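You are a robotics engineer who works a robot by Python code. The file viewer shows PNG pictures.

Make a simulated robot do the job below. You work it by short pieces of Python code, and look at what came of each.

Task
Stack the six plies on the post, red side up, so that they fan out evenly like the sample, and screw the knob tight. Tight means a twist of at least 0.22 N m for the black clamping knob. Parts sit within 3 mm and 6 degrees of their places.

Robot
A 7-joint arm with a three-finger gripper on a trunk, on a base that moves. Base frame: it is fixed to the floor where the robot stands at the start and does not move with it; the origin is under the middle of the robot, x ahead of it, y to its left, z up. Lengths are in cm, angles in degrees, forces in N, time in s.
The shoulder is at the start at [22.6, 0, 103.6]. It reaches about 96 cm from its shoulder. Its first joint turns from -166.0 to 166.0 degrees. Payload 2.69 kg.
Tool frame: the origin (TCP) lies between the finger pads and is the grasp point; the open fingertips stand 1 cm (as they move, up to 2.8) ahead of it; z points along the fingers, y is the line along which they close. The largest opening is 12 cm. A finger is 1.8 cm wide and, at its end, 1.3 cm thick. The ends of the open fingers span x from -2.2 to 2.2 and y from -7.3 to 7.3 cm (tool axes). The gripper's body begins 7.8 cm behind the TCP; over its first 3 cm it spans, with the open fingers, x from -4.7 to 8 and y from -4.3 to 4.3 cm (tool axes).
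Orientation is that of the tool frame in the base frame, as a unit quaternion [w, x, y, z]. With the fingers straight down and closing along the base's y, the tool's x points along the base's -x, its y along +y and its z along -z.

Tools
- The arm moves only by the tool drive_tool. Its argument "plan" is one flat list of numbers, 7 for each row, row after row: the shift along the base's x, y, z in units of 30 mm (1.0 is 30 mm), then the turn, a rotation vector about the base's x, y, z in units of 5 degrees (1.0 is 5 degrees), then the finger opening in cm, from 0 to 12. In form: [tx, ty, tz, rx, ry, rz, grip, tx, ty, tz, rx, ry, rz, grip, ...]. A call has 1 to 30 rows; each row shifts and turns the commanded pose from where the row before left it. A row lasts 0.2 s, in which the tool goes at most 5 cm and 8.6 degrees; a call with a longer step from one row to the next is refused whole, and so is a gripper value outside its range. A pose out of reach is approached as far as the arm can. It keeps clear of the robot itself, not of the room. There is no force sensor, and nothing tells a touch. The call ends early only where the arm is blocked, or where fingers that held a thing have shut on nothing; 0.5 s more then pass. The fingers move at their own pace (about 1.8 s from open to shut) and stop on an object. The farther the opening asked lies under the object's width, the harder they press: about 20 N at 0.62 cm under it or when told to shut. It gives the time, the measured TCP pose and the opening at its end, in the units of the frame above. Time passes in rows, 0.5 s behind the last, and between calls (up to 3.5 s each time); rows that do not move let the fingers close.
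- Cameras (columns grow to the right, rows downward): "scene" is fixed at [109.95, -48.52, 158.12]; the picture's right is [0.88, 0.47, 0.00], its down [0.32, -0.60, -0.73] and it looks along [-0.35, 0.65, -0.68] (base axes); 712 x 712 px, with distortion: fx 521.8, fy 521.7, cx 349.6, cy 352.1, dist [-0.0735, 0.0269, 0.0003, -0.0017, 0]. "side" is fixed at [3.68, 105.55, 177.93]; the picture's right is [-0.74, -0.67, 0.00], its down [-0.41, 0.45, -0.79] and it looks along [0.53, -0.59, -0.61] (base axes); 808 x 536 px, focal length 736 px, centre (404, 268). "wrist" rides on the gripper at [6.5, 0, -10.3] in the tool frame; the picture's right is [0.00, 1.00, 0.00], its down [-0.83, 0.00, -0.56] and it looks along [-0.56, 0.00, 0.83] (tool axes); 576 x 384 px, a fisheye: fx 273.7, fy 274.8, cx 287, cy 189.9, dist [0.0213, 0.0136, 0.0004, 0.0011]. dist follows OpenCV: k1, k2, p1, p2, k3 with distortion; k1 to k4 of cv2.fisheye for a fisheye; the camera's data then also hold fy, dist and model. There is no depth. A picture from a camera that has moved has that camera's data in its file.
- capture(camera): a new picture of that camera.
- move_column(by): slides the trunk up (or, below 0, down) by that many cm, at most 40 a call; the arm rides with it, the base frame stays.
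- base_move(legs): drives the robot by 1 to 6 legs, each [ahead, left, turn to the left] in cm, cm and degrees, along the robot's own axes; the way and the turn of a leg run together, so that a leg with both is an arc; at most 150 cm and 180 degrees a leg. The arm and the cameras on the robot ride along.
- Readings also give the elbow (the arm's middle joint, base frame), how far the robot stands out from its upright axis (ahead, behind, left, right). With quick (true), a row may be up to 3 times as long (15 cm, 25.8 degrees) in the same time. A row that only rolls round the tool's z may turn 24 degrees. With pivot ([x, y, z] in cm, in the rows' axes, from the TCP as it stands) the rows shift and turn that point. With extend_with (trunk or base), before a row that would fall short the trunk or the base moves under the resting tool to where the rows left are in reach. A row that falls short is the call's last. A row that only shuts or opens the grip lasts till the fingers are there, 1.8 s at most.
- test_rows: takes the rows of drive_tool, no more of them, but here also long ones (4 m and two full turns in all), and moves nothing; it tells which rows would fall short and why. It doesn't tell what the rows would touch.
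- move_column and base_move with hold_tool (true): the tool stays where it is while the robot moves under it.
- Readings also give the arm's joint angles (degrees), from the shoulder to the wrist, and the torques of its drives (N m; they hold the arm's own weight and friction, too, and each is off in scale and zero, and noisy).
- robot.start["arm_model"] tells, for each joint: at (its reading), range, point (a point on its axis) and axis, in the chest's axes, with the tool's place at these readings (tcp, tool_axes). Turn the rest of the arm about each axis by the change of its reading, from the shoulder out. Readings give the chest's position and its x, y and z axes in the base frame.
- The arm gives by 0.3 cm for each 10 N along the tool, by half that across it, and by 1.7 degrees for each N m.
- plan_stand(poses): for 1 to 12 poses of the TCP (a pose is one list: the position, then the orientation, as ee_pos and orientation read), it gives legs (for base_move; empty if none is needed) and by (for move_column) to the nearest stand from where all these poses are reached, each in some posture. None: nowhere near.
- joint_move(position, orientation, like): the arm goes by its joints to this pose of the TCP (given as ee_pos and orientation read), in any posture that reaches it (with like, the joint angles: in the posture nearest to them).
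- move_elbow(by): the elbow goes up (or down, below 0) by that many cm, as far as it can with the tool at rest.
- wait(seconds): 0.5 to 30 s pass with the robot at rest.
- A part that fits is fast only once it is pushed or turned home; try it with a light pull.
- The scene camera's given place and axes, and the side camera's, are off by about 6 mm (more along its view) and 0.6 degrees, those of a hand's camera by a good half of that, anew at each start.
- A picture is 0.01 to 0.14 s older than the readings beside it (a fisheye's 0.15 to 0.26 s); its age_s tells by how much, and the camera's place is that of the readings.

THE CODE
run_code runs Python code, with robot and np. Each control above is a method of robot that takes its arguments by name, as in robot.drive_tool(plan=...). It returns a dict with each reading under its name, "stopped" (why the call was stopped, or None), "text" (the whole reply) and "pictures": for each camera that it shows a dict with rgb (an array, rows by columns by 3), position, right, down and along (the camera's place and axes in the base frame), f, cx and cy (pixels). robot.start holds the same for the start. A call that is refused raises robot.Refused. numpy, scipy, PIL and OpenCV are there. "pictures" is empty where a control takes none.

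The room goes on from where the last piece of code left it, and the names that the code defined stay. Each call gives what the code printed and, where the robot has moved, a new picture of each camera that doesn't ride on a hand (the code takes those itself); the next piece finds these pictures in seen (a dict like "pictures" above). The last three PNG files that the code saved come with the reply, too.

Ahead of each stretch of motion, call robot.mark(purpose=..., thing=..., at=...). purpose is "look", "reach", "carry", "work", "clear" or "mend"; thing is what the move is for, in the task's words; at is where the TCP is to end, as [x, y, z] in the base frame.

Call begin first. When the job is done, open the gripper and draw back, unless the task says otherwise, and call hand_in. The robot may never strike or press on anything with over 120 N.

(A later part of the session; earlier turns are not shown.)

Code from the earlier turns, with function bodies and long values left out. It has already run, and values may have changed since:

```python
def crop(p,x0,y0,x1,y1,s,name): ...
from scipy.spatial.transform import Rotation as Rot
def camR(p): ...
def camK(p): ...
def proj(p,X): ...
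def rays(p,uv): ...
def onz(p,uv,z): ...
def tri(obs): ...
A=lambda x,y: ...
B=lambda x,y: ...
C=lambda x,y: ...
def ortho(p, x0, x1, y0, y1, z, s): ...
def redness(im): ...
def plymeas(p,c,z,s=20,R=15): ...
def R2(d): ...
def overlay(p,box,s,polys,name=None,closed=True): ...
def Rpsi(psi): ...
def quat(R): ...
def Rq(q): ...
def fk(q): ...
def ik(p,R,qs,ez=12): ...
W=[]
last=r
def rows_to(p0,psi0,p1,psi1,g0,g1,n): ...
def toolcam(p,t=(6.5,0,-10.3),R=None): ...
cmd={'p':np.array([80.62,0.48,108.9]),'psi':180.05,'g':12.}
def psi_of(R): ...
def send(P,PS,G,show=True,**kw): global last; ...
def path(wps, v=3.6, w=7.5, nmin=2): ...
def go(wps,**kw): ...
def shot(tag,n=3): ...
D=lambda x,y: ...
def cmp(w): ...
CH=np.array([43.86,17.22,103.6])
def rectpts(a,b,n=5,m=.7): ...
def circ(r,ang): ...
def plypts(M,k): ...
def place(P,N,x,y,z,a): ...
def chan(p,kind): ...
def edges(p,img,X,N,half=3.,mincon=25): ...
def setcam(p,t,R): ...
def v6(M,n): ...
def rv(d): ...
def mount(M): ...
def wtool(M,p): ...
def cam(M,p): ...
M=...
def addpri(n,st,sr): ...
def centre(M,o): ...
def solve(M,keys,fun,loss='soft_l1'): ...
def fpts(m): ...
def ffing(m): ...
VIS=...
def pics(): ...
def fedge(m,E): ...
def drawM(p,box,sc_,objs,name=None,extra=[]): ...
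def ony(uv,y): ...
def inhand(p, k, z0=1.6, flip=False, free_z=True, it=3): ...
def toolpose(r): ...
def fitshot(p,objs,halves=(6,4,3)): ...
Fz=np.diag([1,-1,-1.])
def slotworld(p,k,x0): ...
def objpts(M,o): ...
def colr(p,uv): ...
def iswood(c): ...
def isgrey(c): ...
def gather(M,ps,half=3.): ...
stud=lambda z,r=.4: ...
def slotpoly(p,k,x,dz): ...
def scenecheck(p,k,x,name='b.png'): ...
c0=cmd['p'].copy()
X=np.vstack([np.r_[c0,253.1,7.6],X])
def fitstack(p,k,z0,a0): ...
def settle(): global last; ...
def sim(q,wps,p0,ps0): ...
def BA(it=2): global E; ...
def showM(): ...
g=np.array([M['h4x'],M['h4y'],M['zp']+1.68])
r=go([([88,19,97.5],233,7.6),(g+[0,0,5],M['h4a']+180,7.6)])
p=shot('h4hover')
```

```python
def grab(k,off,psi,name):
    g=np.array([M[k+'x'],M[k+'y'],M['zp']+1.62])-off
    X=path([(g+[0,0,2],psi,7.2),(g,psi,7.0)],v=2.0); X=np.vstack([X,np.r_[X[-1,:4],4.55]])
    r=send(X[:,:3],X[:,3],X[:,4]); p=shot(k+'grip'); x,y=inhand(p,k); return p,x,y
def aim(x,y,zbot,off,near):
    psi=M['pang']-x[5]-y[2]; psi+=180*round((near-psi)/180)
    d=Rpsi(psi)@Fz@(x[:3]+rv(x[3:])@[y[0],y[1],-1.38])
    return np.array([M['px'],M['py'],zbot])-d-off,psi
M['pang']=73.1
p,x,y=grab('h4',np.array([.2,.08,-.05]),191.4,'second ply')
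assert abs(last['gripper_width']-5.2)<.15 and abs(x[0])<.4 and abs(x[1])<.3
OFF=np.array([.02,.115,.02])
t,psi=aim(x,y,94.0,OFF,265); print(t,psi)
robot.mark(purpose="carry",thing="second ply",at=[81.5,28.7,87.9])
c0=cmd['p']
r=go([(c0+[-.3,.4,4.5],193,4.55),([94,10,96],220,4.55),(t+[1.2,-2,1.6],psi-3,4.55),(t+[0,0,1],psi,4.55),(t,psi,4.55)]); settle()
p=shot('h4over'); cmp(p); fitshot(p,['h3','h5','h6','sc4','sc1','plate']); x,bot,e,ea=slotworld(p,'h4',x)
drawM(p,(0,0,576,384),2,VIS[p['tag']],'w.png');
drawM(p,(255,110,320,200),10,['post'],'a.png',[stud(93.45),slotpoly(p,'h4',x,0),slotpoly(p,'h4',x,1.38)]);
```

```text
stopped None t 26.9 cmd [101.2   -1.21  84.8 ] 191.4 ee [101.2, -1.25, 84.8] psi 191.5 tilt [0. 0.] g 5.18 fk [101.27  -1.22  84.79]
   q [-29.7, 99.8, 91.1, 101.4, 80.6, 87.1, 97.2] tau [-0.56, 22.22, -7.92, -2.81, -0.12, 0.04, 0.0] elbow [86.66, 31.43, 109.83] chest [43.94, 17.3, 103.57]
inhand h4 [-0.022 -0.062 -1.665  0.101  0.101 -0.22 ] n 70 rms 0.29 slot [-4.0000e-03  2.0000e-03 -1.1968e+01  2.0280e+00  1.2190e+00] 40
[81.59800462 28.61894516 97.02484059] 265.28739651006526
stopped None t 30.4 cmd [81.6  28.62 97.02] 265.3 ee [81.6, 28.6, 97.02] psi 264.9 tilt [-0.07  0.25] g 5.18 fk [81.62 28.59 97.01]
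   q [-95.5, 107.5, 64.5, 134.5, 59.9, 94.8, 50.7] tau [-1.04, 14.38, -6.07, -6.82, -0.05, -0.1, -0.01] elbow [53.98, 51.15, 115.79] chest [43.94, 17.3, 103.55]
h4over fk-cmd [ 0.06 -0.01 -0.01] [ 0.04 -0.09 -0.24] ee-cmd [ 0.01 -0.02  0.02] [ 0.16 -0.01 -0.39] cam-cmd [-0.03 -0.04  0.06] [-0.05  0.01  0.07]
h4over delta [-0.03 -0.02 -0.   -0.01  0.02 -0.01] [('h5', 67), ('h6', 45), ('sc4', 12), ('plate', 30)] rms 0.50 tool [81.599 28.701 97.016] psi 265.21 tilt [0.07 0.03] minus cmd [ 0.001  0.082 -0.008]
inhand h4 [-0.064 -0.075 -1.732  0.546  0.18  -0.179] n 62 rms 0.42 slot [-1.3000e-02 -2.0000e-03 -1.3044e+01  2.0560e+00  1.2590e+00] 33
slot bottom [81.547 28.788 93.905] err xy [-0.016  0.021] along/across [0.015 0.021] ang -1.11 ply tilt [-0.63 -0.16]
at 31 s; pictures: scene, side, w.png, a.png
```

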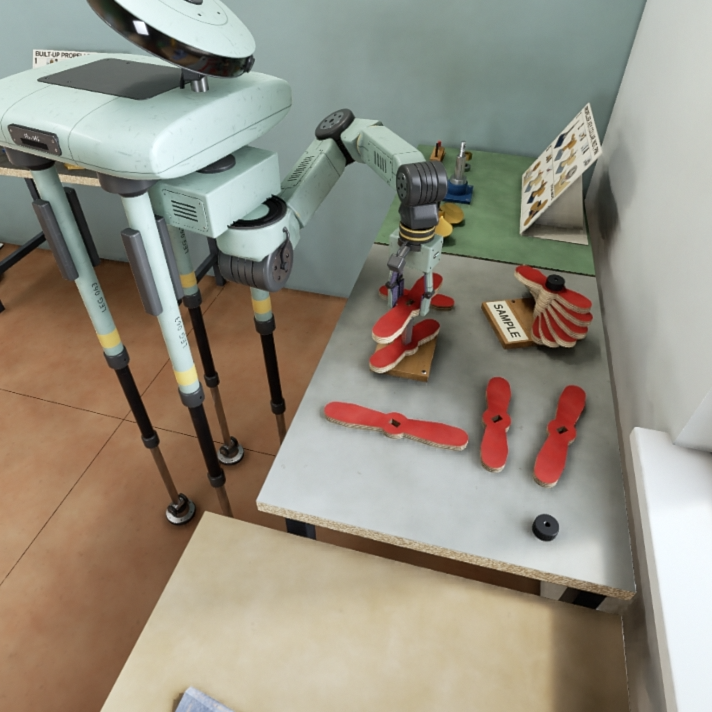

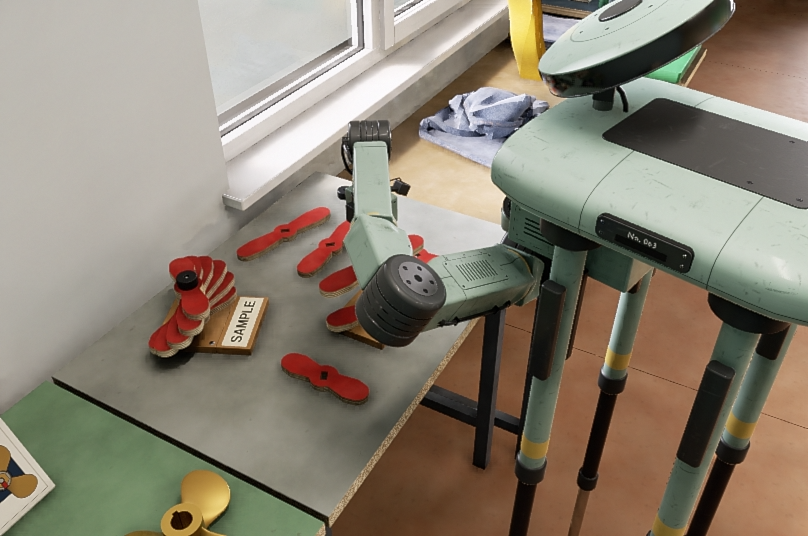

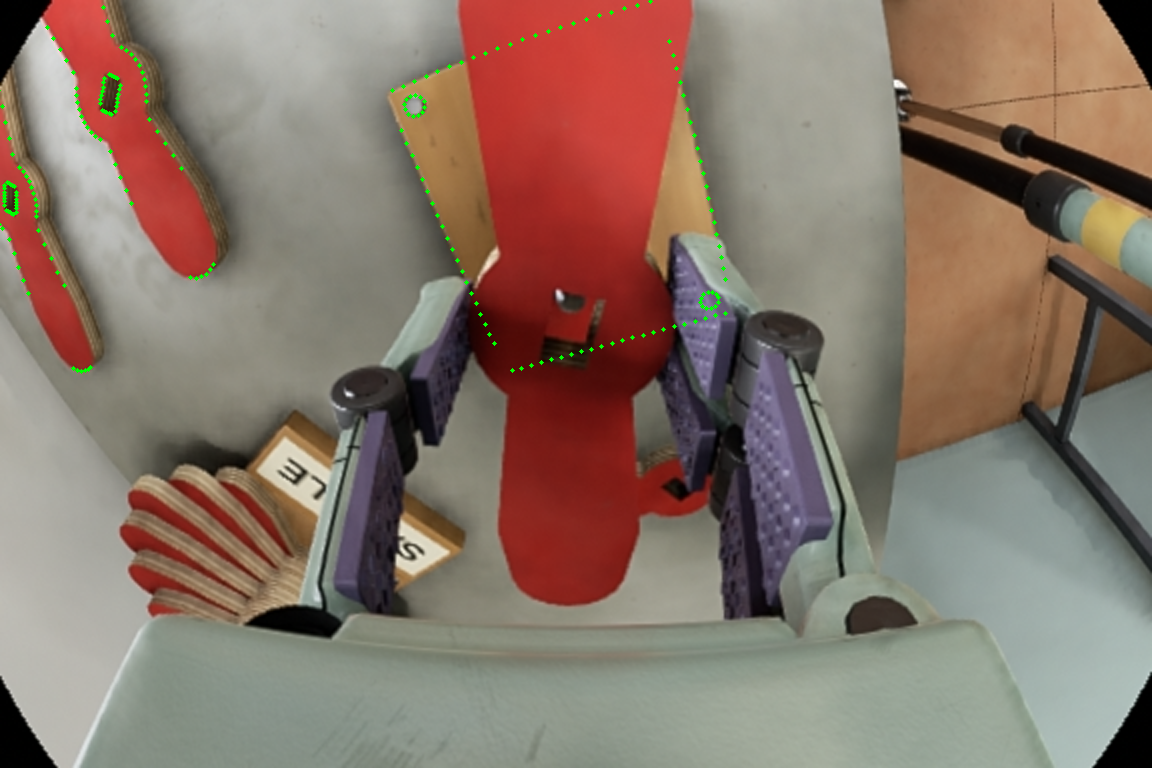

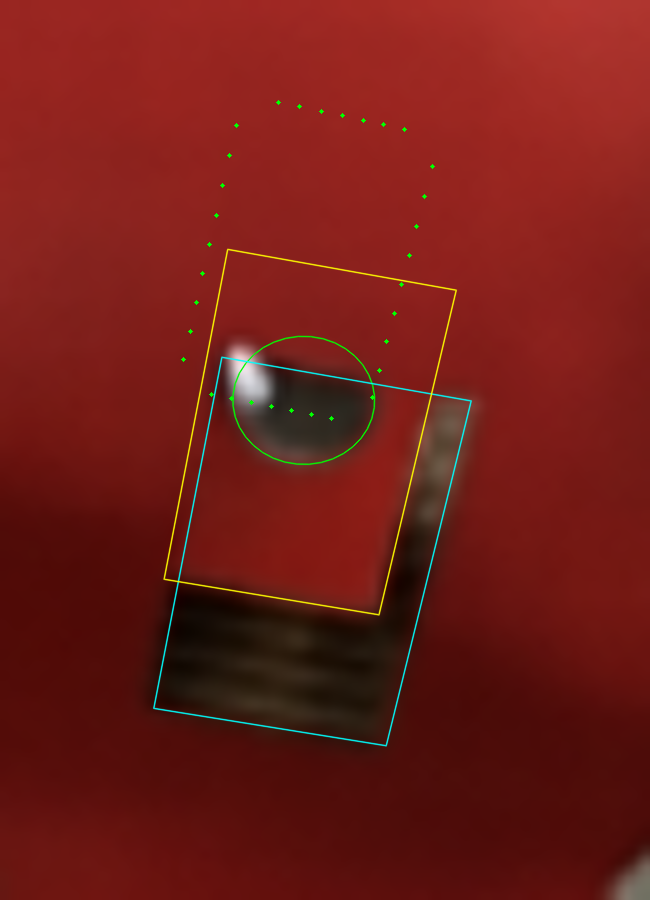

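```python
M['h4rel']=-12.; M['h1rel']=0.
def thread(k,n,x,e,dpsi=0):
    xy=cmd['p'][:2]-e; psi=cmd['psi']+dpsi; h=1.39-x[2]; zs=M['pz']+h
    Z=[cmd['p'][2]-.4,zs+1.2,zs+.5,zs+.1,zs-.2,zs-.7]
    r=send([np.r_[xy,z] for z in Z],[psi]*6,[4.55]*6)
    lag=toolpose(r)[0][2]-cmd['p'][2]; print('lag',lag)
    if lag>.2: return False
    r=go([(np.r_[xy,M['qz']+1.39*n+h-.06],psi,4.55)],v=1.4); return True
ok=thread('h4',1,x,e*0.5)
settle(); p=shot('h4down'); fitshot(p,['h5','h6','sc4','sc1','plate']); fitstack(p,'h4',86.26,85); 
drawM(p,(0,0,576,384),2,VIS[p['tag']],'w.png');
```

```text
stopped None t 32.5 cmd [81.61 28.61 93.89] 265.3 ee [81.63, 28.65, 93.86] psi 265.1 tilt [-0.15  0.33] g 5.18 fk [81.68 28.64 93.83]
   q [-95.2, 105.6, 69.1, 136.9, 64.3, 92.4, 49.7] tau [0.13, 14.28, -6.31, -6.46, 0.2, -0.46, 0.01] elbow [53.91, 51.69, 114.63] chest [43.92, 17.31, 103.55]
lag -0.06901200248445605
stopped None t 33.9 cmd [81.61 28.61 87.93] 265.3 ee [81.62, 28.57, 87.88] psi 265.1 tilt [0.01 0.16] g 5.18 fk [81.68 28.72 87.97]
   q [-94.9, 102.2, 78.4, 140.4, 73.4, 87.9, 48.3] tau [-0.88, 14.33, -5.93, -4.54, 0.06, -0.32, 0.07] elbow [54.43, 52.29, 111.82] chest [43.94, 17.3, 103.55]
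h4down delta [ 0.01 -0.07  0.03 -0.02 -0.02 -0.  ] [('h5', 12), ('sc4', 12), ('plate', 36)] rms 0.41 tool [81.648 28.766 87.999] psi 265.25 tilt [0.02 0.05] minus cmd [0.042 0.158 0.071]
sh4 [np.float64(81.589), np.float64(28.831), np.float64(86.275), np.float64(85.011)] 32 rms 1.17
at 34 s; pictures: scene, side, w.png
```

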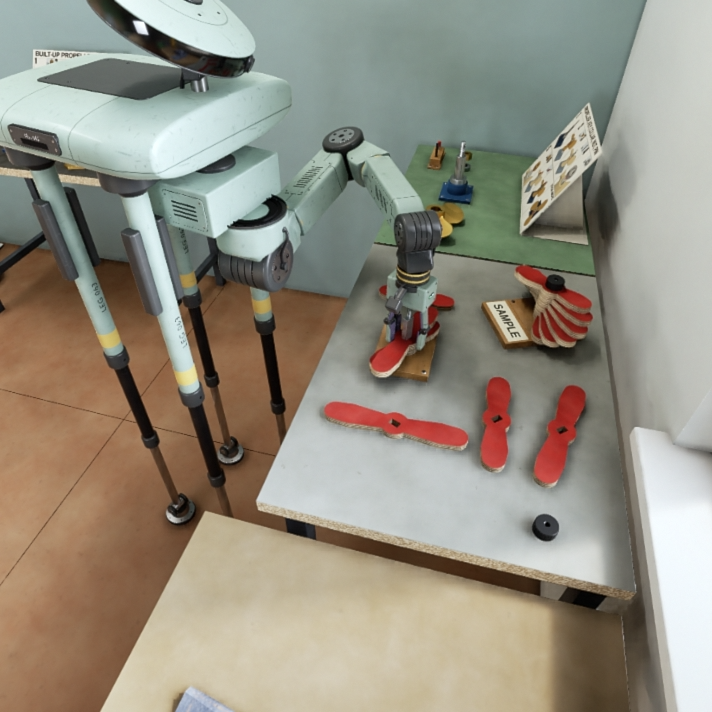

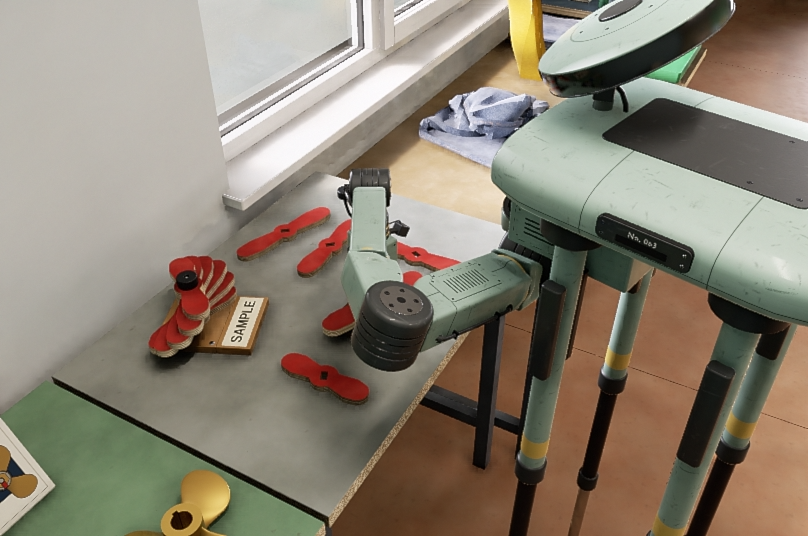

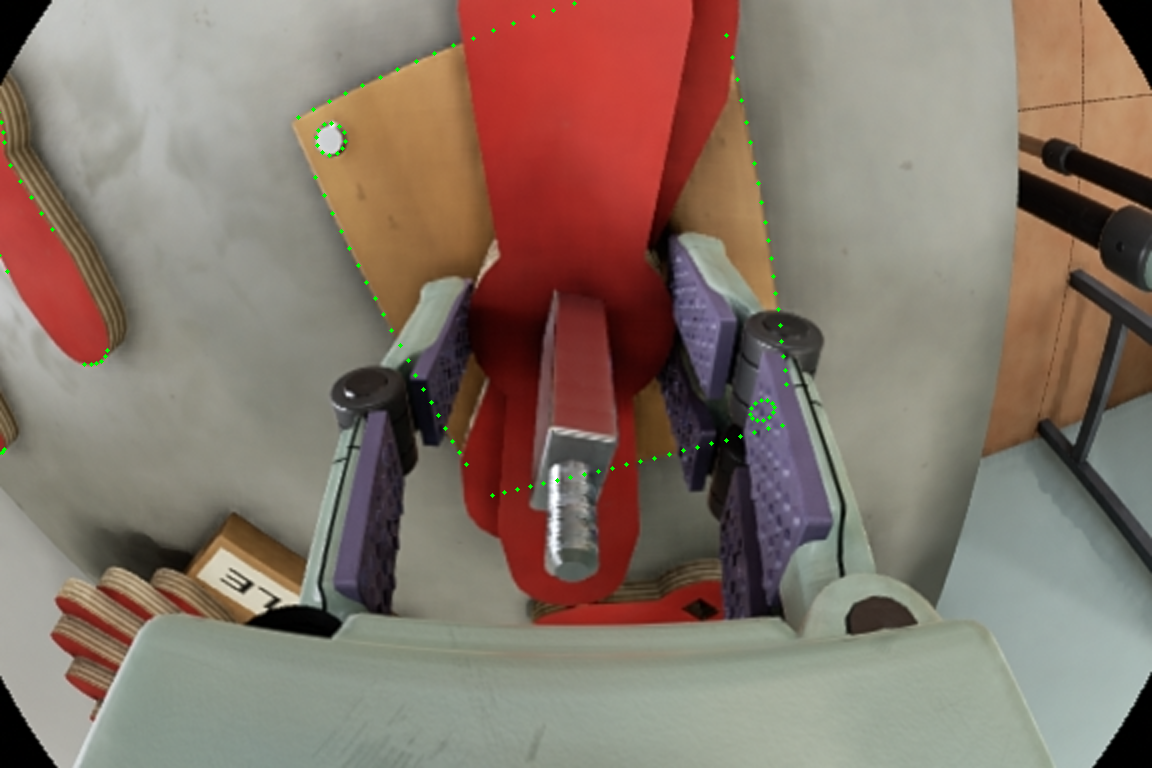

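```python
crop(W[-1],262,205,312,298,12,'a.png')
def leave_to(name_prev,name,wps):
    c0=cmd['p'].copy(); psi=cmd['psi']
    robot.mark(purpose="clear",thing=name_prev,at=[float(c0[0]),float(c0[1]),97.3])
    X=path([(np.r_[c0[:2],97.3],psi,7.6)],v=3.6); X[:,4]=7.6; X=np.vstack([np.r_[c0,psi,7.6],X])
    send(X[:,:3],X[:,3],X[:,4])
    robot.mark(purpose="reach",thing=name,at=[float(v) for v in (np.array(wps[-1][0])-[0,0,5]).round(1)])
    return go(wps)
g=np.array([M['h3x'],M['h3y'],M['zp']+1.68])-[.1,.08,0]
leave_to("second ply","third ply",[([84.5,20,98],238,7.6),(g+[0,0,5],M['h3a']+180,7.6)]); settle()
p=shot('h3hover'); t,R=fitshot(p,['h3','h5','h6','sc4','plate'])
drawM(p,(0,0,576,384),2,VIS[p['tag']],'w.png');
```

```text
stopped None t 36.3 cmd [81.61 28.61 97.3 ] 265.3 ee [81.47, 28.6, 97.47] psi 265.1 tilt [0.01 0.16] g 7.58 fk [81.6  28.59 97.49]
   q [-95.7, 107.9, 64.0, 134.0, 59.3, 95.0, 51.0] tau [-0.26, 14.61, -6.25, -7.27, -0.25, 0.0, -0.02] elbow [53.39, 51.02, 116.2] chest [43.89, 17.21, 103.58]
stopped None t 38.9 cmd [88.19  8.98 89.81] 192.4 ee [88.29, 8.9, 89.81] psi 191.9 tilt [0.09 0.24] g 7.58 fk [88.34  8.98 89.85]
   q [-53.8, 102.8, 78.7, 130.1, 73.2, 90.5, 90.3] tau [-1.46, 16.99, -7.07, -3.78, -0.06, -0.07, -0.01] elbow [77.26, 43.43, 112.3] chest [43.83, 17.17, 103.59]
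h3hover delta [ 0.11  0.1  -0.04  0.04  0.05  0.05] [('h3', 70), ('h5', 68), ('sc4', 12), ('plate', 23)] rms 0.62 tool [88.455  9.243 89.87 ] psi 192.42 tilt [0.07 0.3 ] minus cmd [0.265 0.263 0.055]
at 39 s; pictures: scene, side, a.png, w.png
```

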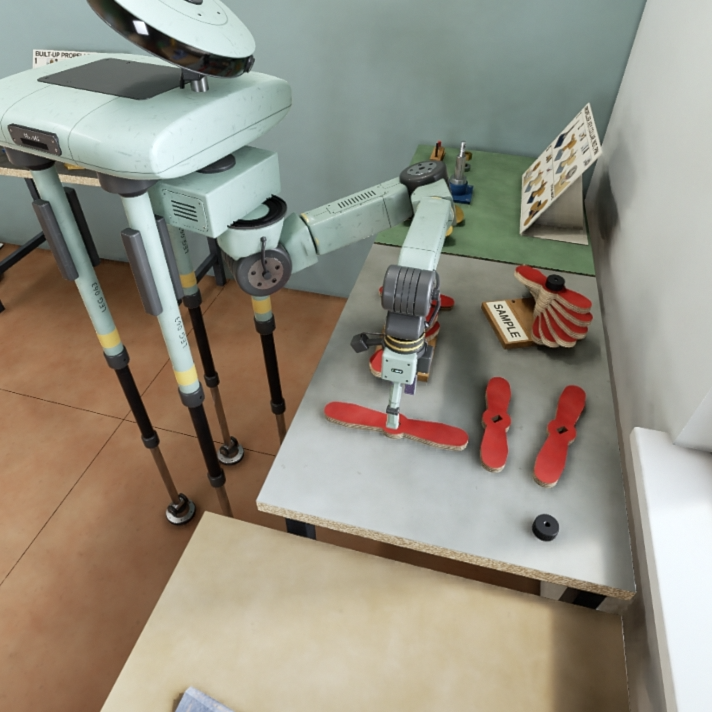

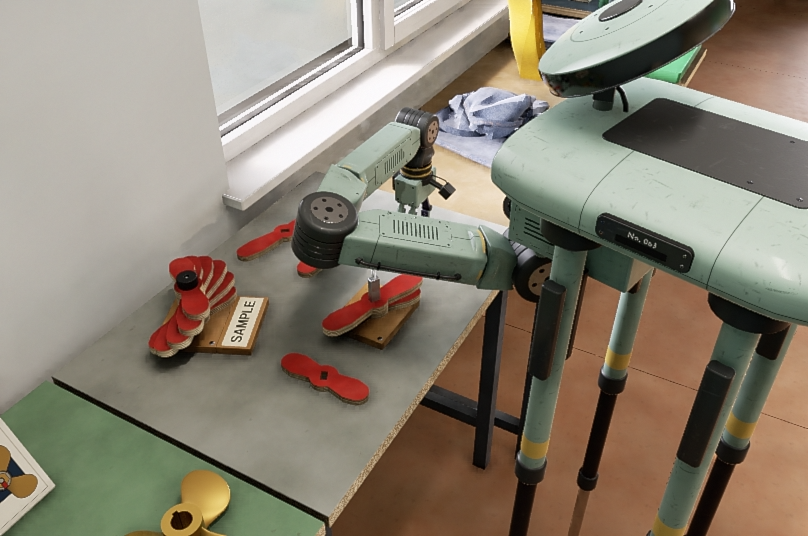

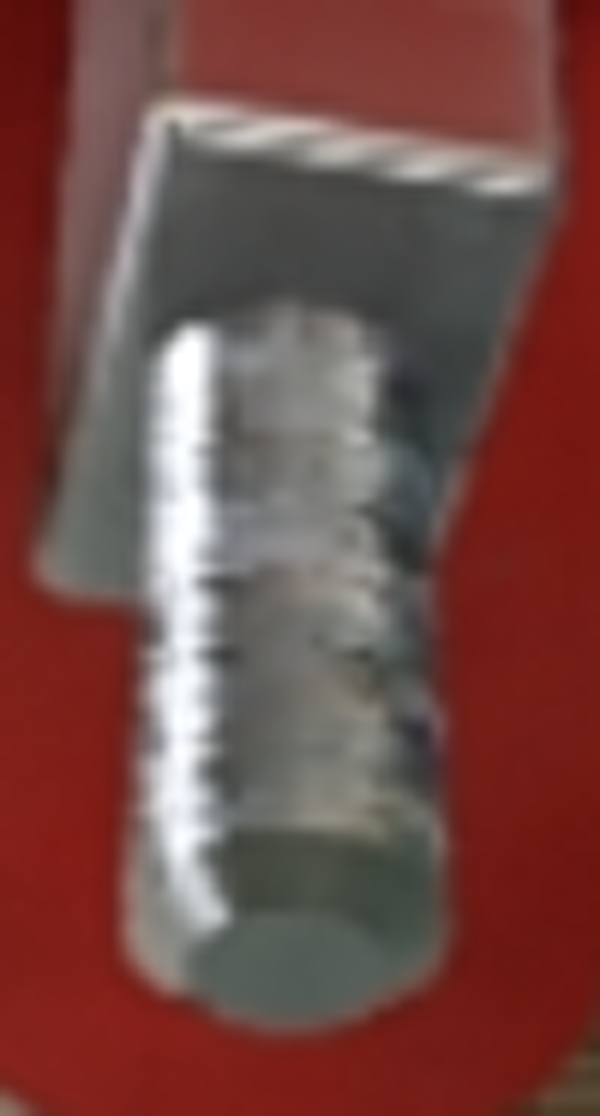

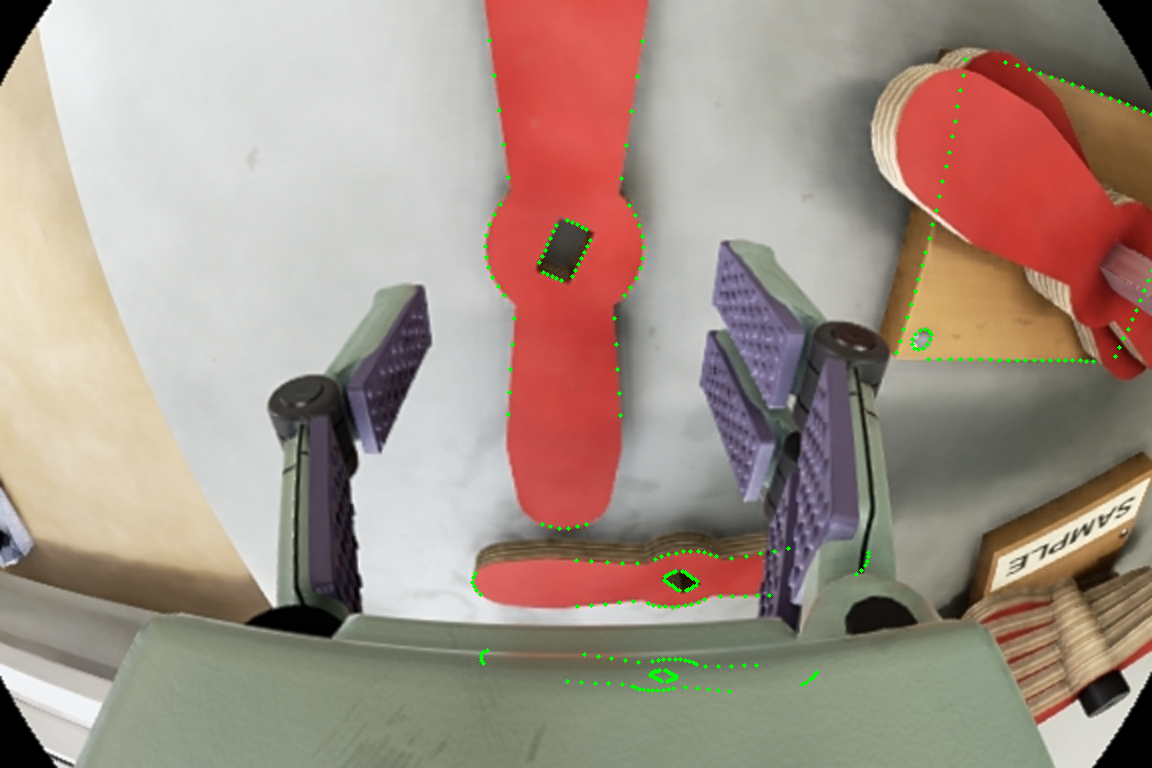

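```python
p,x,y=grab('h3',np.array([.22,.24,.05]),192.35,'third ply')
assert abs(last['gripper_width']-5.2)<.15 and abs(x[0])<.4 and abs(x[1])<.3 and abs(y[2]+24)<2
M['h3rel']=y[2]; xg,yg=x,y
OFF=np.array([.02,.11,.0])
t,psi=aim(x,y,94.0,OFF,277); print(t,psi)
robot.mark(purpose="carry",thing="third ply",at=[81.6,28.7,89.3])
c0=cmd['p']
r=go([(c0+[0,0,4.5],194,4.55),([87,12.5,97],220,4.55),(t+[.7,-2,1.6],psi-4,4.55),(t+[0,0,1],psi,4.55),(t,psi,4.55)]); settle()
p=shot('h3over'); cmp(p); fitshot(p,['h2','h5','h6','sc4','sc2','plate']); x,bot,e,ea=slotworld(p,'h3',x)
drawM(p,(0,0,576,384),2,VIS[p['tag']],'w.png');
drawM(p,(255,110,320,200),10,['post'],'a.png',[stud(93.45),slotpoly(p,'h3',x,0),slotpoly(p,'h3',x,1.38)]);
```

```text
stopped None t 41.3 cmd [88.07  8.82 84.7 ] 192.4 ee [88.2, 8.84, 84.92] psi 192.1 tilt [-0.01  0.11] g 5.15 fk [88.16  8.86 84.79]
   q [-53.2, 99.7, 85.9, 132.1, 80.1, 86.8, 88.7] tau [-0.99, 16.26, -6.86, -2.68, -0.07, -0.04, 0.03] elbow [78.2, 43.54, 109.87] chest [43.82, 17.18, 103.59]
inhand h3 [ 0.03  -0.073 -1.641  0.244 -0.07  -0.052] n 70 rms 0.20 slot [-5.0000e-03  5.0000e-03 -2.3735e+01  2.0300e+00  1.2250e+00] 40
[81.60133714 28.69142132 97.02145399] 276.88758786961444
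stopped None t 44.9 cmd [81.6  28.69 97.02] 276.9 ee [81.53, 28.65, 97.19] psi 276.9 tilt [-0.17  0.15] g 5.15 fk [81.49 28.6  97.04]
   q [-94.6, 105.7, 64.0, 134.3, 60.6, 96.8, 38.1] tau [-0.94, 14.09, -5.89, -6.31, -0.07, -0.11, 0.06] elbow [54.61, 51.71, 114.82] chest [43.83, 17.18, 103.56]
h3over fk-cmd [-0.12 -0.1   0.01] [ 0.15  0.18 -0.23] ee-cmd [-0.07 -0.05  0.16] [ 0.08  0.09 -0.08] cam-cmd [-0.17  0.08  0.06] [-0.05  0.15  0.01]
h3over delta [ 0.1   0.06 -0.01 -0.05 -0.01  0.1 ] [('h2', 19), ('h5', 33), ('h6', 14), ('sc4', 12), ('plate', 29)] rms 0.61 tool [81.551 28.764 97.021] psi 276.94 tilt [-0.17  0.09] minus cmd [-0.05   0.072 -0.001]
inhand h3 [ 0.    -0.069 -1.676  0.863 -0.142 -0.099] n 55 rms 0.32 slot [ 5.0000e-03  3.0000e-03 -2.3757e+01  2.0430e+00  1.2590e+00] 33
slot bottom [81.498 28.754 93.966] err xy [-0.065 -0.013] along/across [-0.031  0.058] ang -0.02 ply tilt [-0.71 -0.06]
at 45 s; pictures: scene, side, w.png, a.png
```

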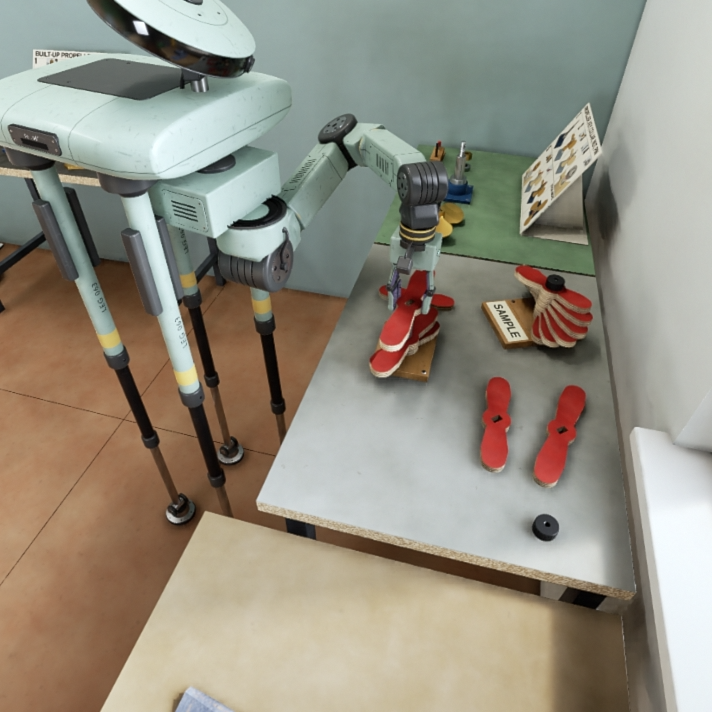

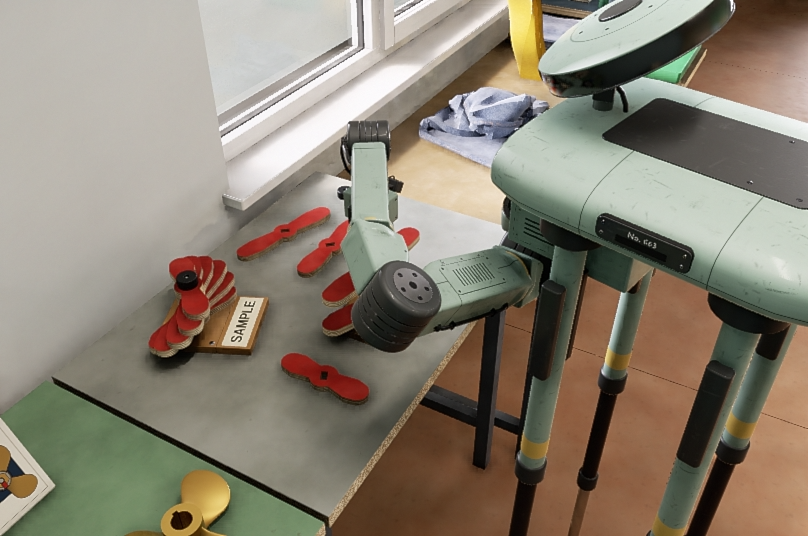

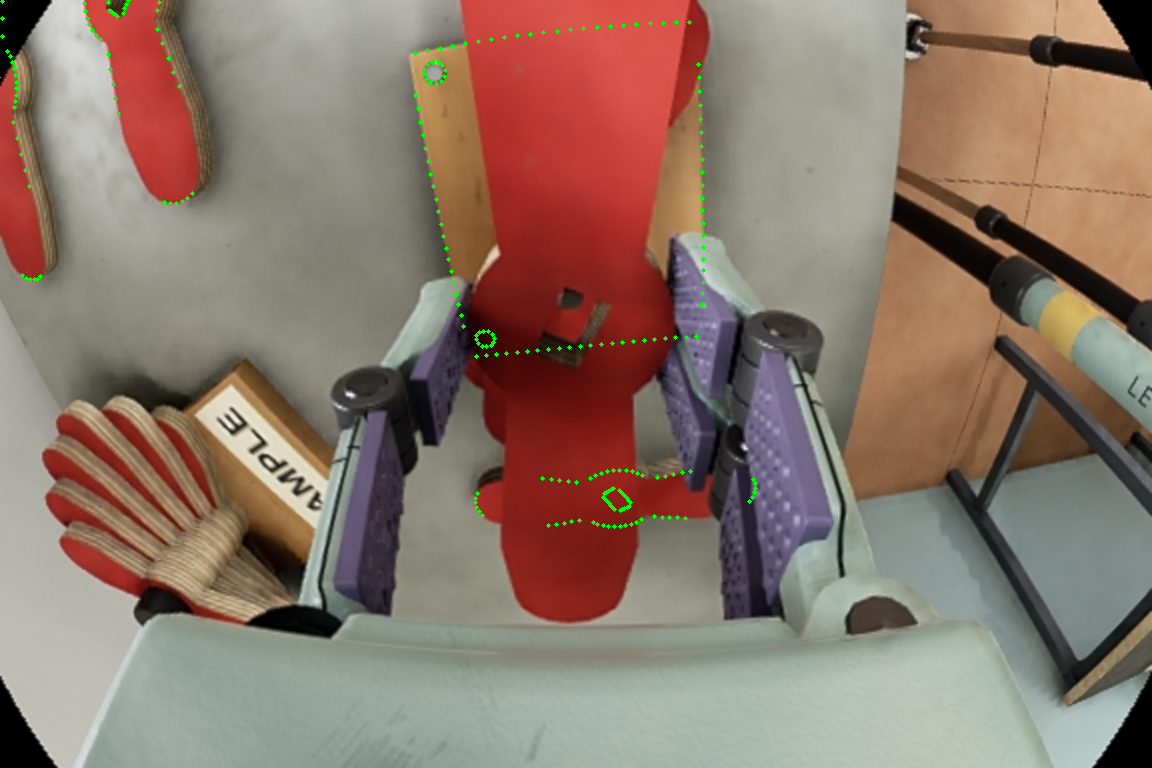

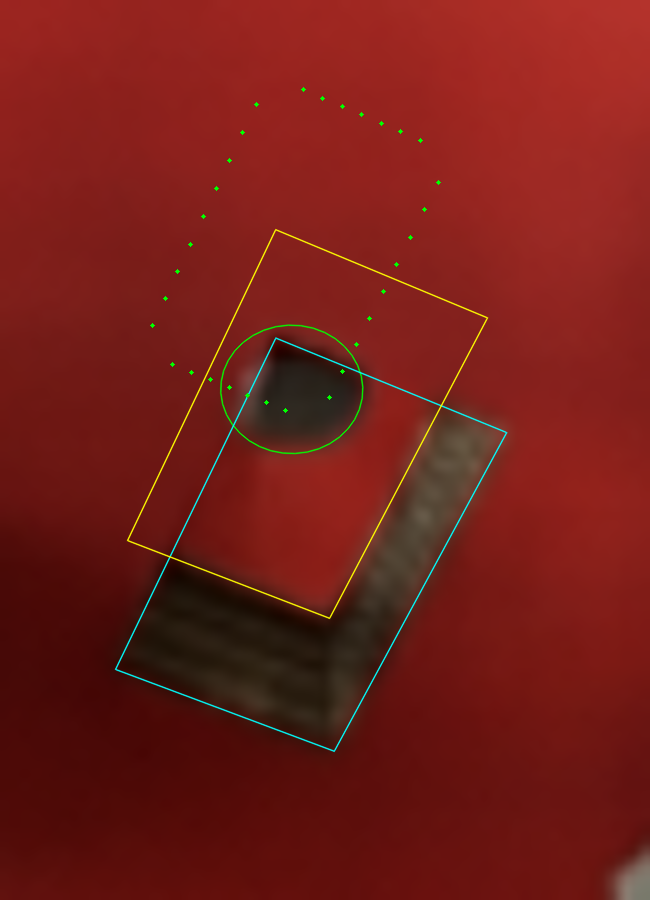

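```python
ok=thread('h3',2,x,np.array([-.02,0.]))
p=shot('h3down'); fitshot(p,['sc4','plate']); 
drawM(p,(0,0,576,384),2,VIS[p['tag']],'w.png'); fitstack(p,'h3',87.7,97)
```

```text
stopped None t 46.9 cmd [81.62 28.69 93.83] 276.9 ee [81.65, 28.61, 94.02] psi 276.8 tilt [-0.49  0.13] g 5.15 fk [81.61 28.59 93.97]
   q [-94.3, 103.8, 68.5, 136.5, 64.8, 94.5, 37.4] tau [-0.26, 15.06, -6.34, -6.14, 0.45, -0.59, 0.01] elbow [54.63, 51.86, 113.31] chest [43.79, 17.19, 103.57]
lag 0.12206177298729415
stopped None t 48.0 cmd [81.62 28.69 89.26] 276.9 ee [81.56, 28.69, 89.54] psi 276.8 tilt [-0.49  0.13] g 5.15 fk [81.59 28.61 89.4 ]
   q [-94.2, 101.1, 75.6, 139.4, 71.7, 91.1, 36.4] tau [0.46, 14.58, -5.42, -4.93, 1.02, -0.82, -0.02] elbow [54.65, 52.25, 111.2] chest [43.79, 17.19, 103.58]
h3down delta [ 0.1   0.09  0.52  0.02 -0.05  0.04] [('sc4', 12), ('plate', 28)] rms 0.47 tool [81.649 28.81  89.903] psi 277.00 tilt [-0.35  0.15] minus cmd [0.028 0.119 0.641]
sh3 [np.float64(81.566), np.float64(28.807), np.float64(88.237), np.float64(96.933)] 32 rms 1.12
at 48 s; pictures: scene, side, w.png
```

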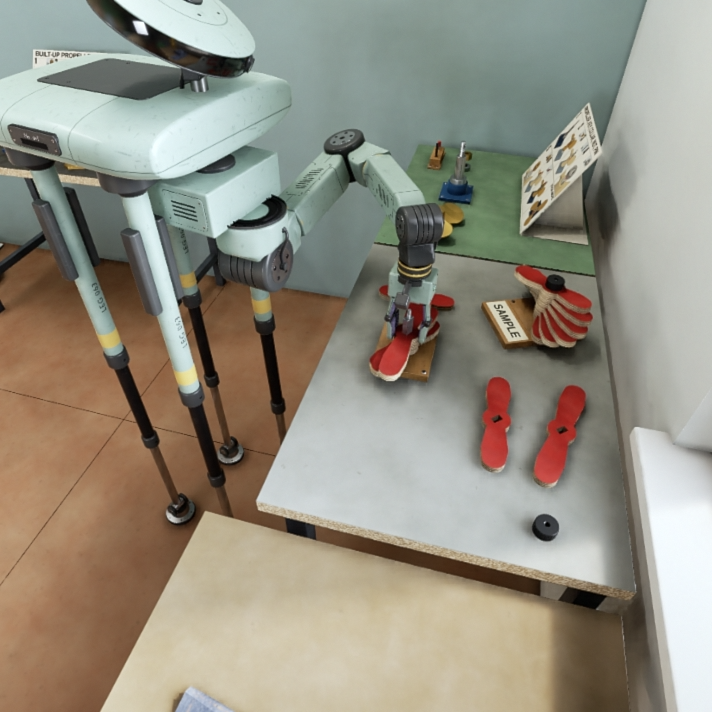

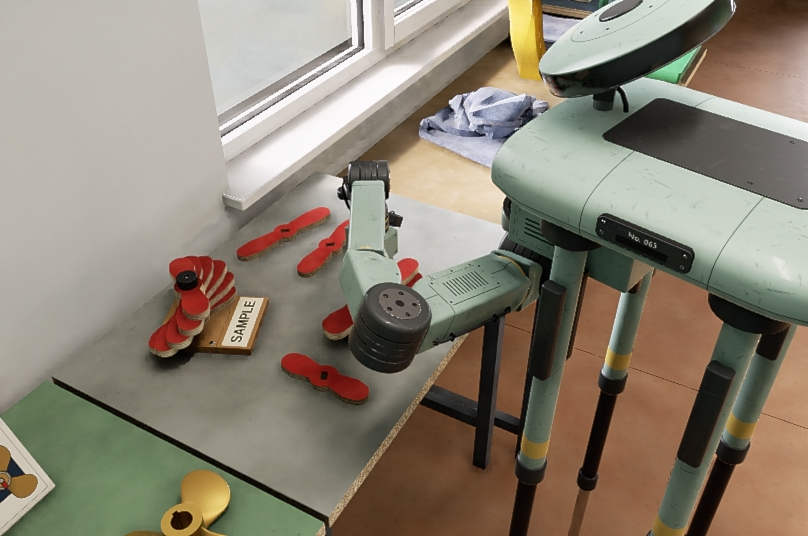

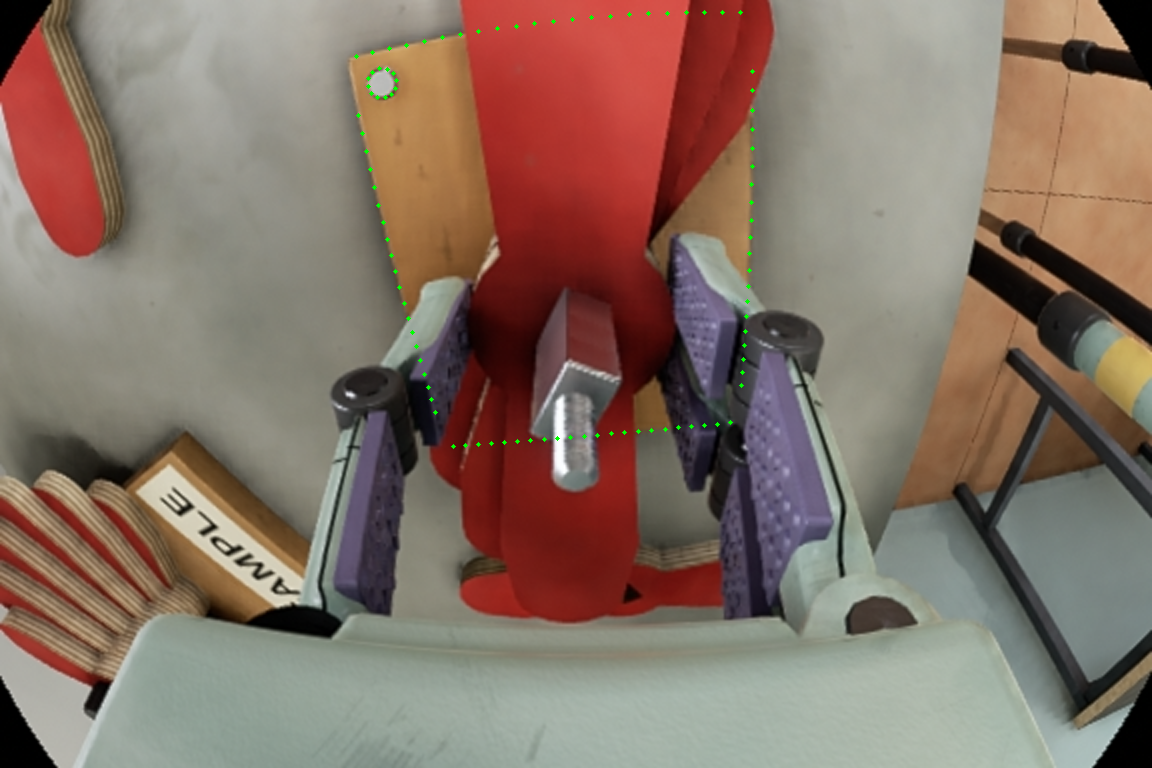

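```python
def leave_to(name_prev,name,wps,k,n):
    c0=cmd['p'].copy(); psi=cmd['psi']
    robot.mark(purpose="clear",thing=name_prev,at=[float(c0[0]),float(c0[1]),97.3])
    X=path([(np.r_[c0[:2],97.3],psi,7.6)],v=3.6); X[:,4]=7.6; X=np.vstack([np.r_[c0,psi,7.6],X])
    send(X[:,:3],X[:,3],X[:,4])
    p=shot(k+'left',1); p['tp']=toolpose(p['r']); p['tp'][0][2]-=.4; fitshot(p,['sc4','plate','post'],(8,6,4,3)); fitstack(p,k,M['qz']+1.39*(n+1),73+12*n)
    drawM(p,(0,0,576,384),2,VIS[p['tag']]+['s'+k],'a.png')
    if abs(M['s'+k+'z']-M['qz']-1.39*(n+1))>.25: print('check seat'); return None
    robot.mark(purpose="reach",thing=name,at=[float(v) for v in (np.array(wps[-1][0])-[0,0,5]).round(1)])
    return go(wps)
g=np.array([M['h6x'],M['h6y'],M['zp']+1.68])-[.15,.1,0]
if leave_to("third ply","fourth ply",[([97,26,97.6],273,7.6),(g+[0,0,5],M['h6a']+180,7.6)],'h3',2):
    settle(); p=shot('h6hover'); t,R=fitshot(p,['h5','h6'])
    drawM(p,(0,0,576,384),2,VIS[p['tag']],'w.png');
```

```text
stopped None t 50.1 cmd [81.62 28.69 97.3 ] 276.9 ee [81.91, 28.46, 97.34] psi 276.8 tilt [-0.07 -0.25] g 7.56 fk [81.75 28.46 97.42]
   q [-94.5, 106.2, 63.8, 133.6, 59.9, 96.4, 38.4] tau [-0.31, 15.13, -5.82, -6.22, -0.08, -0.12, 0.0] elbow [54.42, 51.65, 115.4] chest [43.82, 17.18, 103.55]
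h3left delta [ 0.06  0.1   0.17  0.08 -0.05 -0.01] [('sc4', 12), ('plate', 48), ('post', 25)] rms 0.74 tool [81.775 28.685 97.196] psi 277.00 tilt [ 0.   -0.23] minus cmd [ 0.154 -0.006 -0.104]
sh3 [np.float64(81.574), np.float64(28.863), np.float64(87.59), np.float64(97.398)] 33 rms 0.80
stopped None t 53.0 cmd [116.09  22.2   89.81] 268.4 ee [116.24, 22.05, 89.8] psi 268.2 tilt [-0.24  0.08] g 7.56 fk [116.19  22.05  89.67]
   q [-39.4, 101.6, 91.4, 68.8, 78.6, 93.1, 62.1] tau [-1.14, 27.41, -7.28, -2.81, -0.05, -0.09, -0.01] elbow [83.46, 36.64, 110.72] chest [43.82, 17.18, 103.55]
h6hover delta [ 0.15  0.07 -0.05 -0.05  0.07  0.06] [('h5', 68), ('h6', 70)] rms 0.58 tool [116.293  22.438  89.678] psi 268.51 tilt [-0.12  0.13] minus cmd [ 0.199  0.237 -0.137]
at 53 s; pictures: scene, side, a.png, w.png
```

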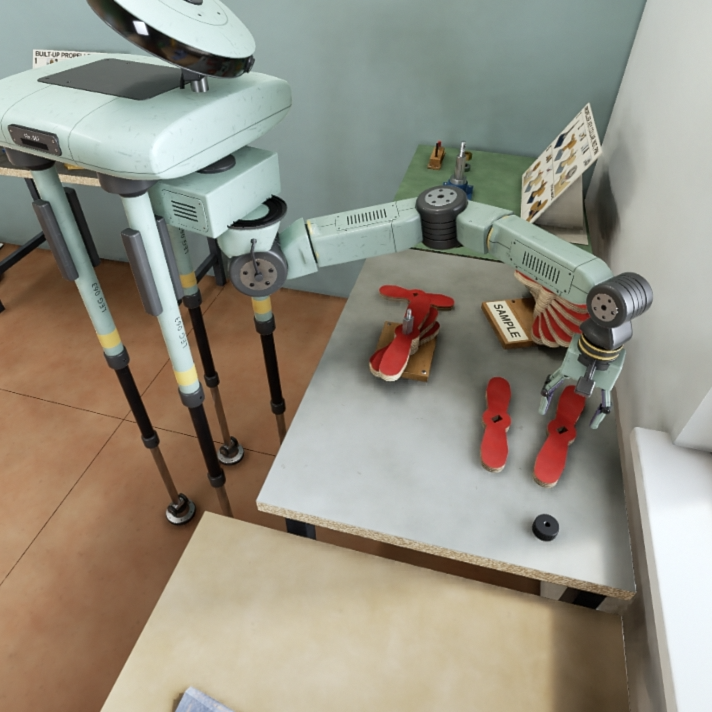

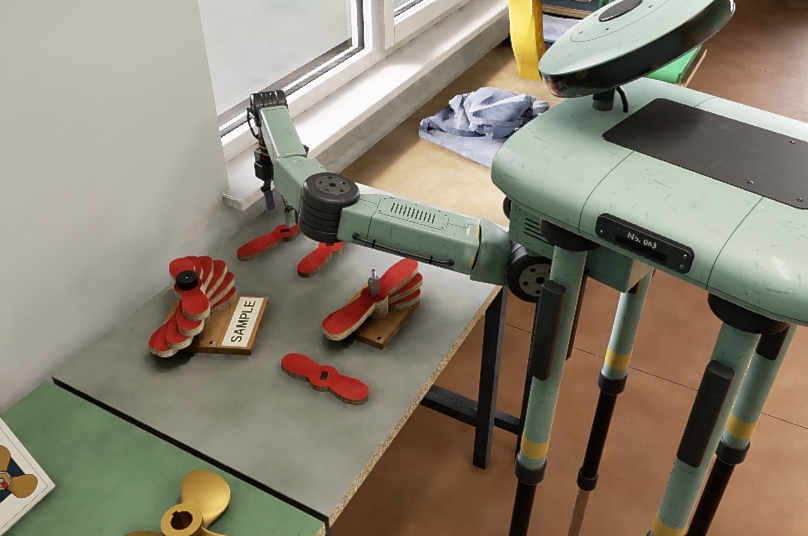

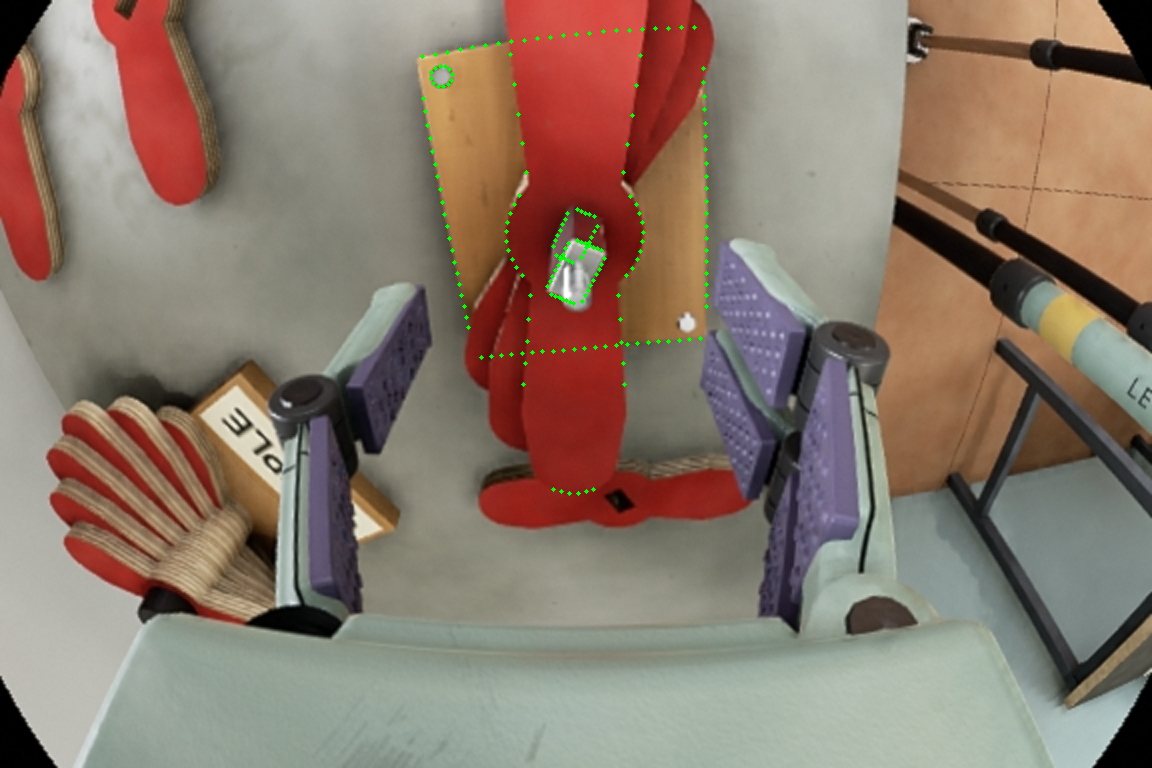

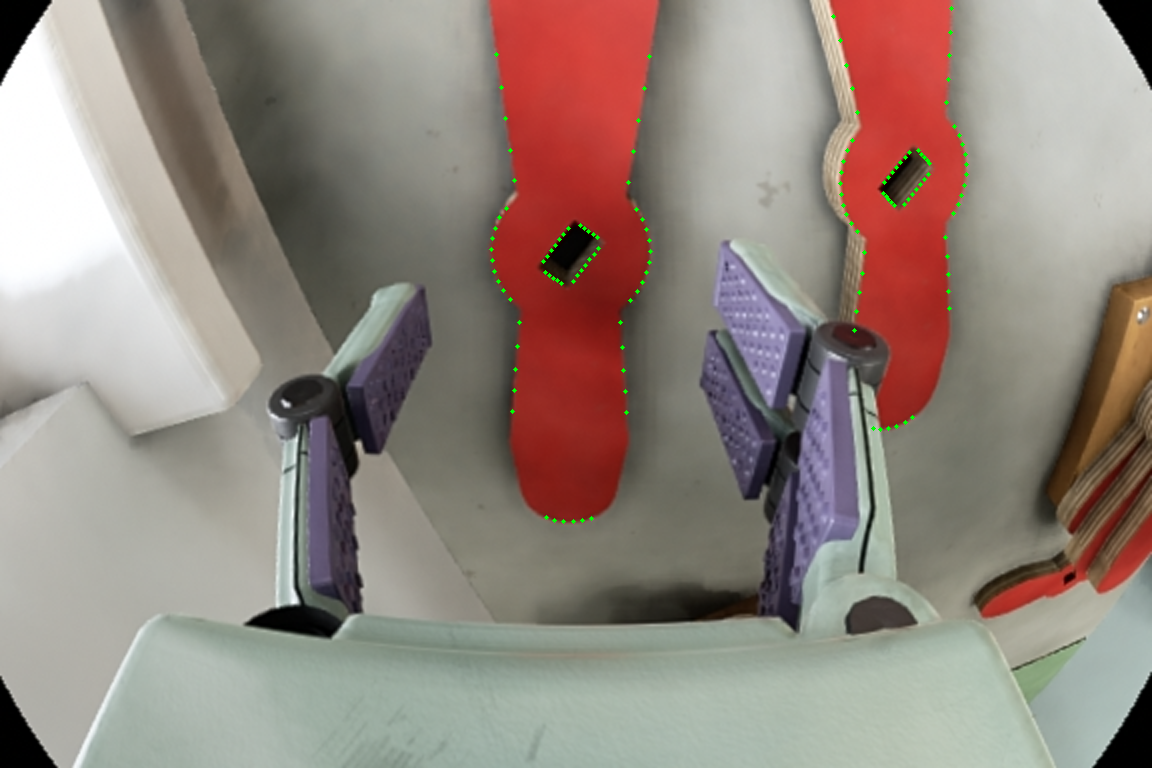

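```python
M['h6rel']=-36.
p,x,y=grab('h6',np.array([.2,.2,-.05]),268.35,'fourth ply')
assert abs(last['gripper_width']-5.2)<.15 and abs(x[0])<.4 and abs(x[1])<.3 and abs(y[2]+36)<2
M['h6rel']=y[2]; xg,yg=x,y
OFF=np.array([.04,.11,.0])
t,psi=aim(x,y,94.0,OFF,289); print(t,psi)
robot.mark(purpose="carry",thing="fourth ply",at=[81.6,28.7,90.7])
c0=cmd['p']
r=go([(c0+[-.3,0,4.5],269,4.55),([107,23.3,96.5],274,4.55),(t+[2.2,-.5,1.6],psi-1,4.55),(t+[0,0,1],psi,4.55),(t,psi,4.55)]); settle()
p=shot('h6over'); cmp(p); fitshot(p,['h2','h5','sc4','sc1','plate']); x,bot,e,ea=slotworld(p,'h6',x)
def errg(p):
    t,R=wtool(M,p); b=t+R@Fz@(xg[:3]+rv(xg[3:])@[yg[0],yg[1],-1.38]); e=b[:2]-[M['px'],M['py']]; print('err by grip pose',e.round(3)); return e
eg=errg(p)
drawM(p,(0,0,576,384),2,VIS[p['tag']],'w.png');
drawM(p,(255,110,320,200),10,['post'],'a.png',[stud(93.45),slotpoly(p,'h6',x,0),slotpoly(p,'h6',x,1.38)]);
```

```text
stopped None t 55.3 cmd [116.04  22.1   84.8 ] 268.4 ee [116.11, 22.08, 84.88] psi 268.2 tilt [-0.24  0.08] g 5.17 fk [116.03  21.98  84.77]
   q [-40.2, 98.1, 93.8, 71.4, 81.2, 89.1, 60.8] tau [-0.74, 27.27, -7.2, -2.61, -0.24, 0.1, 0.04] elbow [83.44, 37.5, 108.33] chest [43.82, 17.18, 103.55]
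inhand h6 [ 0.043 -0.073 -1.652  0.157 -0.02  -0.068] n 70 rms 0.19 slot [-4.0000e-03  1.0000e-03 -3.6133e+01  2.0340e+00  1.2380e+00] 40
[81.57390779 28.71727255 97.03150312] 289.30160765242175
stopped None t 58.8 cmd [81.57 28.72 97.03] 289.3 ee [81.71, 28.63, 97.1] psi 289.4 tilt [-0.05  0.32] g 5.17 fk [81.63 28.73 97.12]
   q [-95.5, 107.4, 64.6, 134.0, 60.0, 95.1, 26.6] tau [-0.62, 14.28, -6.02, -6.55, -0.01, -0.14, -0.02] elbow [53.98, 51.34, 115.63] chest [43.81, 17.18, 103.56]
h6over fk-cmd [ 0.06 -0.08 -0.01] [0.11 0.09 0.07] ee-cmd [ 0.18 -0.11  0.02] [0.32 0.05 0.08] cam-cmd [-0.07 -0.06  0.35] [0.19 0.01 0.06]
h6over delta [ 0.12  0.04  0.03  0.06 -0.09  0.11] [('h2', 15), ('h5', 7), ('plate', 17)] rms 0.50 tool [81.713 28.797 97.058] psi 289.66 tilt [0.01 0.17] minus cmd [0.139 0.08  0.026]
inhand h6 [ 0.034 -0.068 -1.657  0.865 -0.139 -0.138] n 57 rms 0.40 slot [ 1.4000e-02  1.1000e-02 -3.5731e+01  2.0360e+00  1.2630e+00] 33
slot bottom [81.696 28.746 94.021] err xy [ 0.134 -0.022] along/across [ 0.018 -0.134] ang 0.69 ply tilt [-0.87 -0.33]
err by grip pose [ 0.099 -0.021]
at 59 s; pictures: scene, side, w.png, a.png
```

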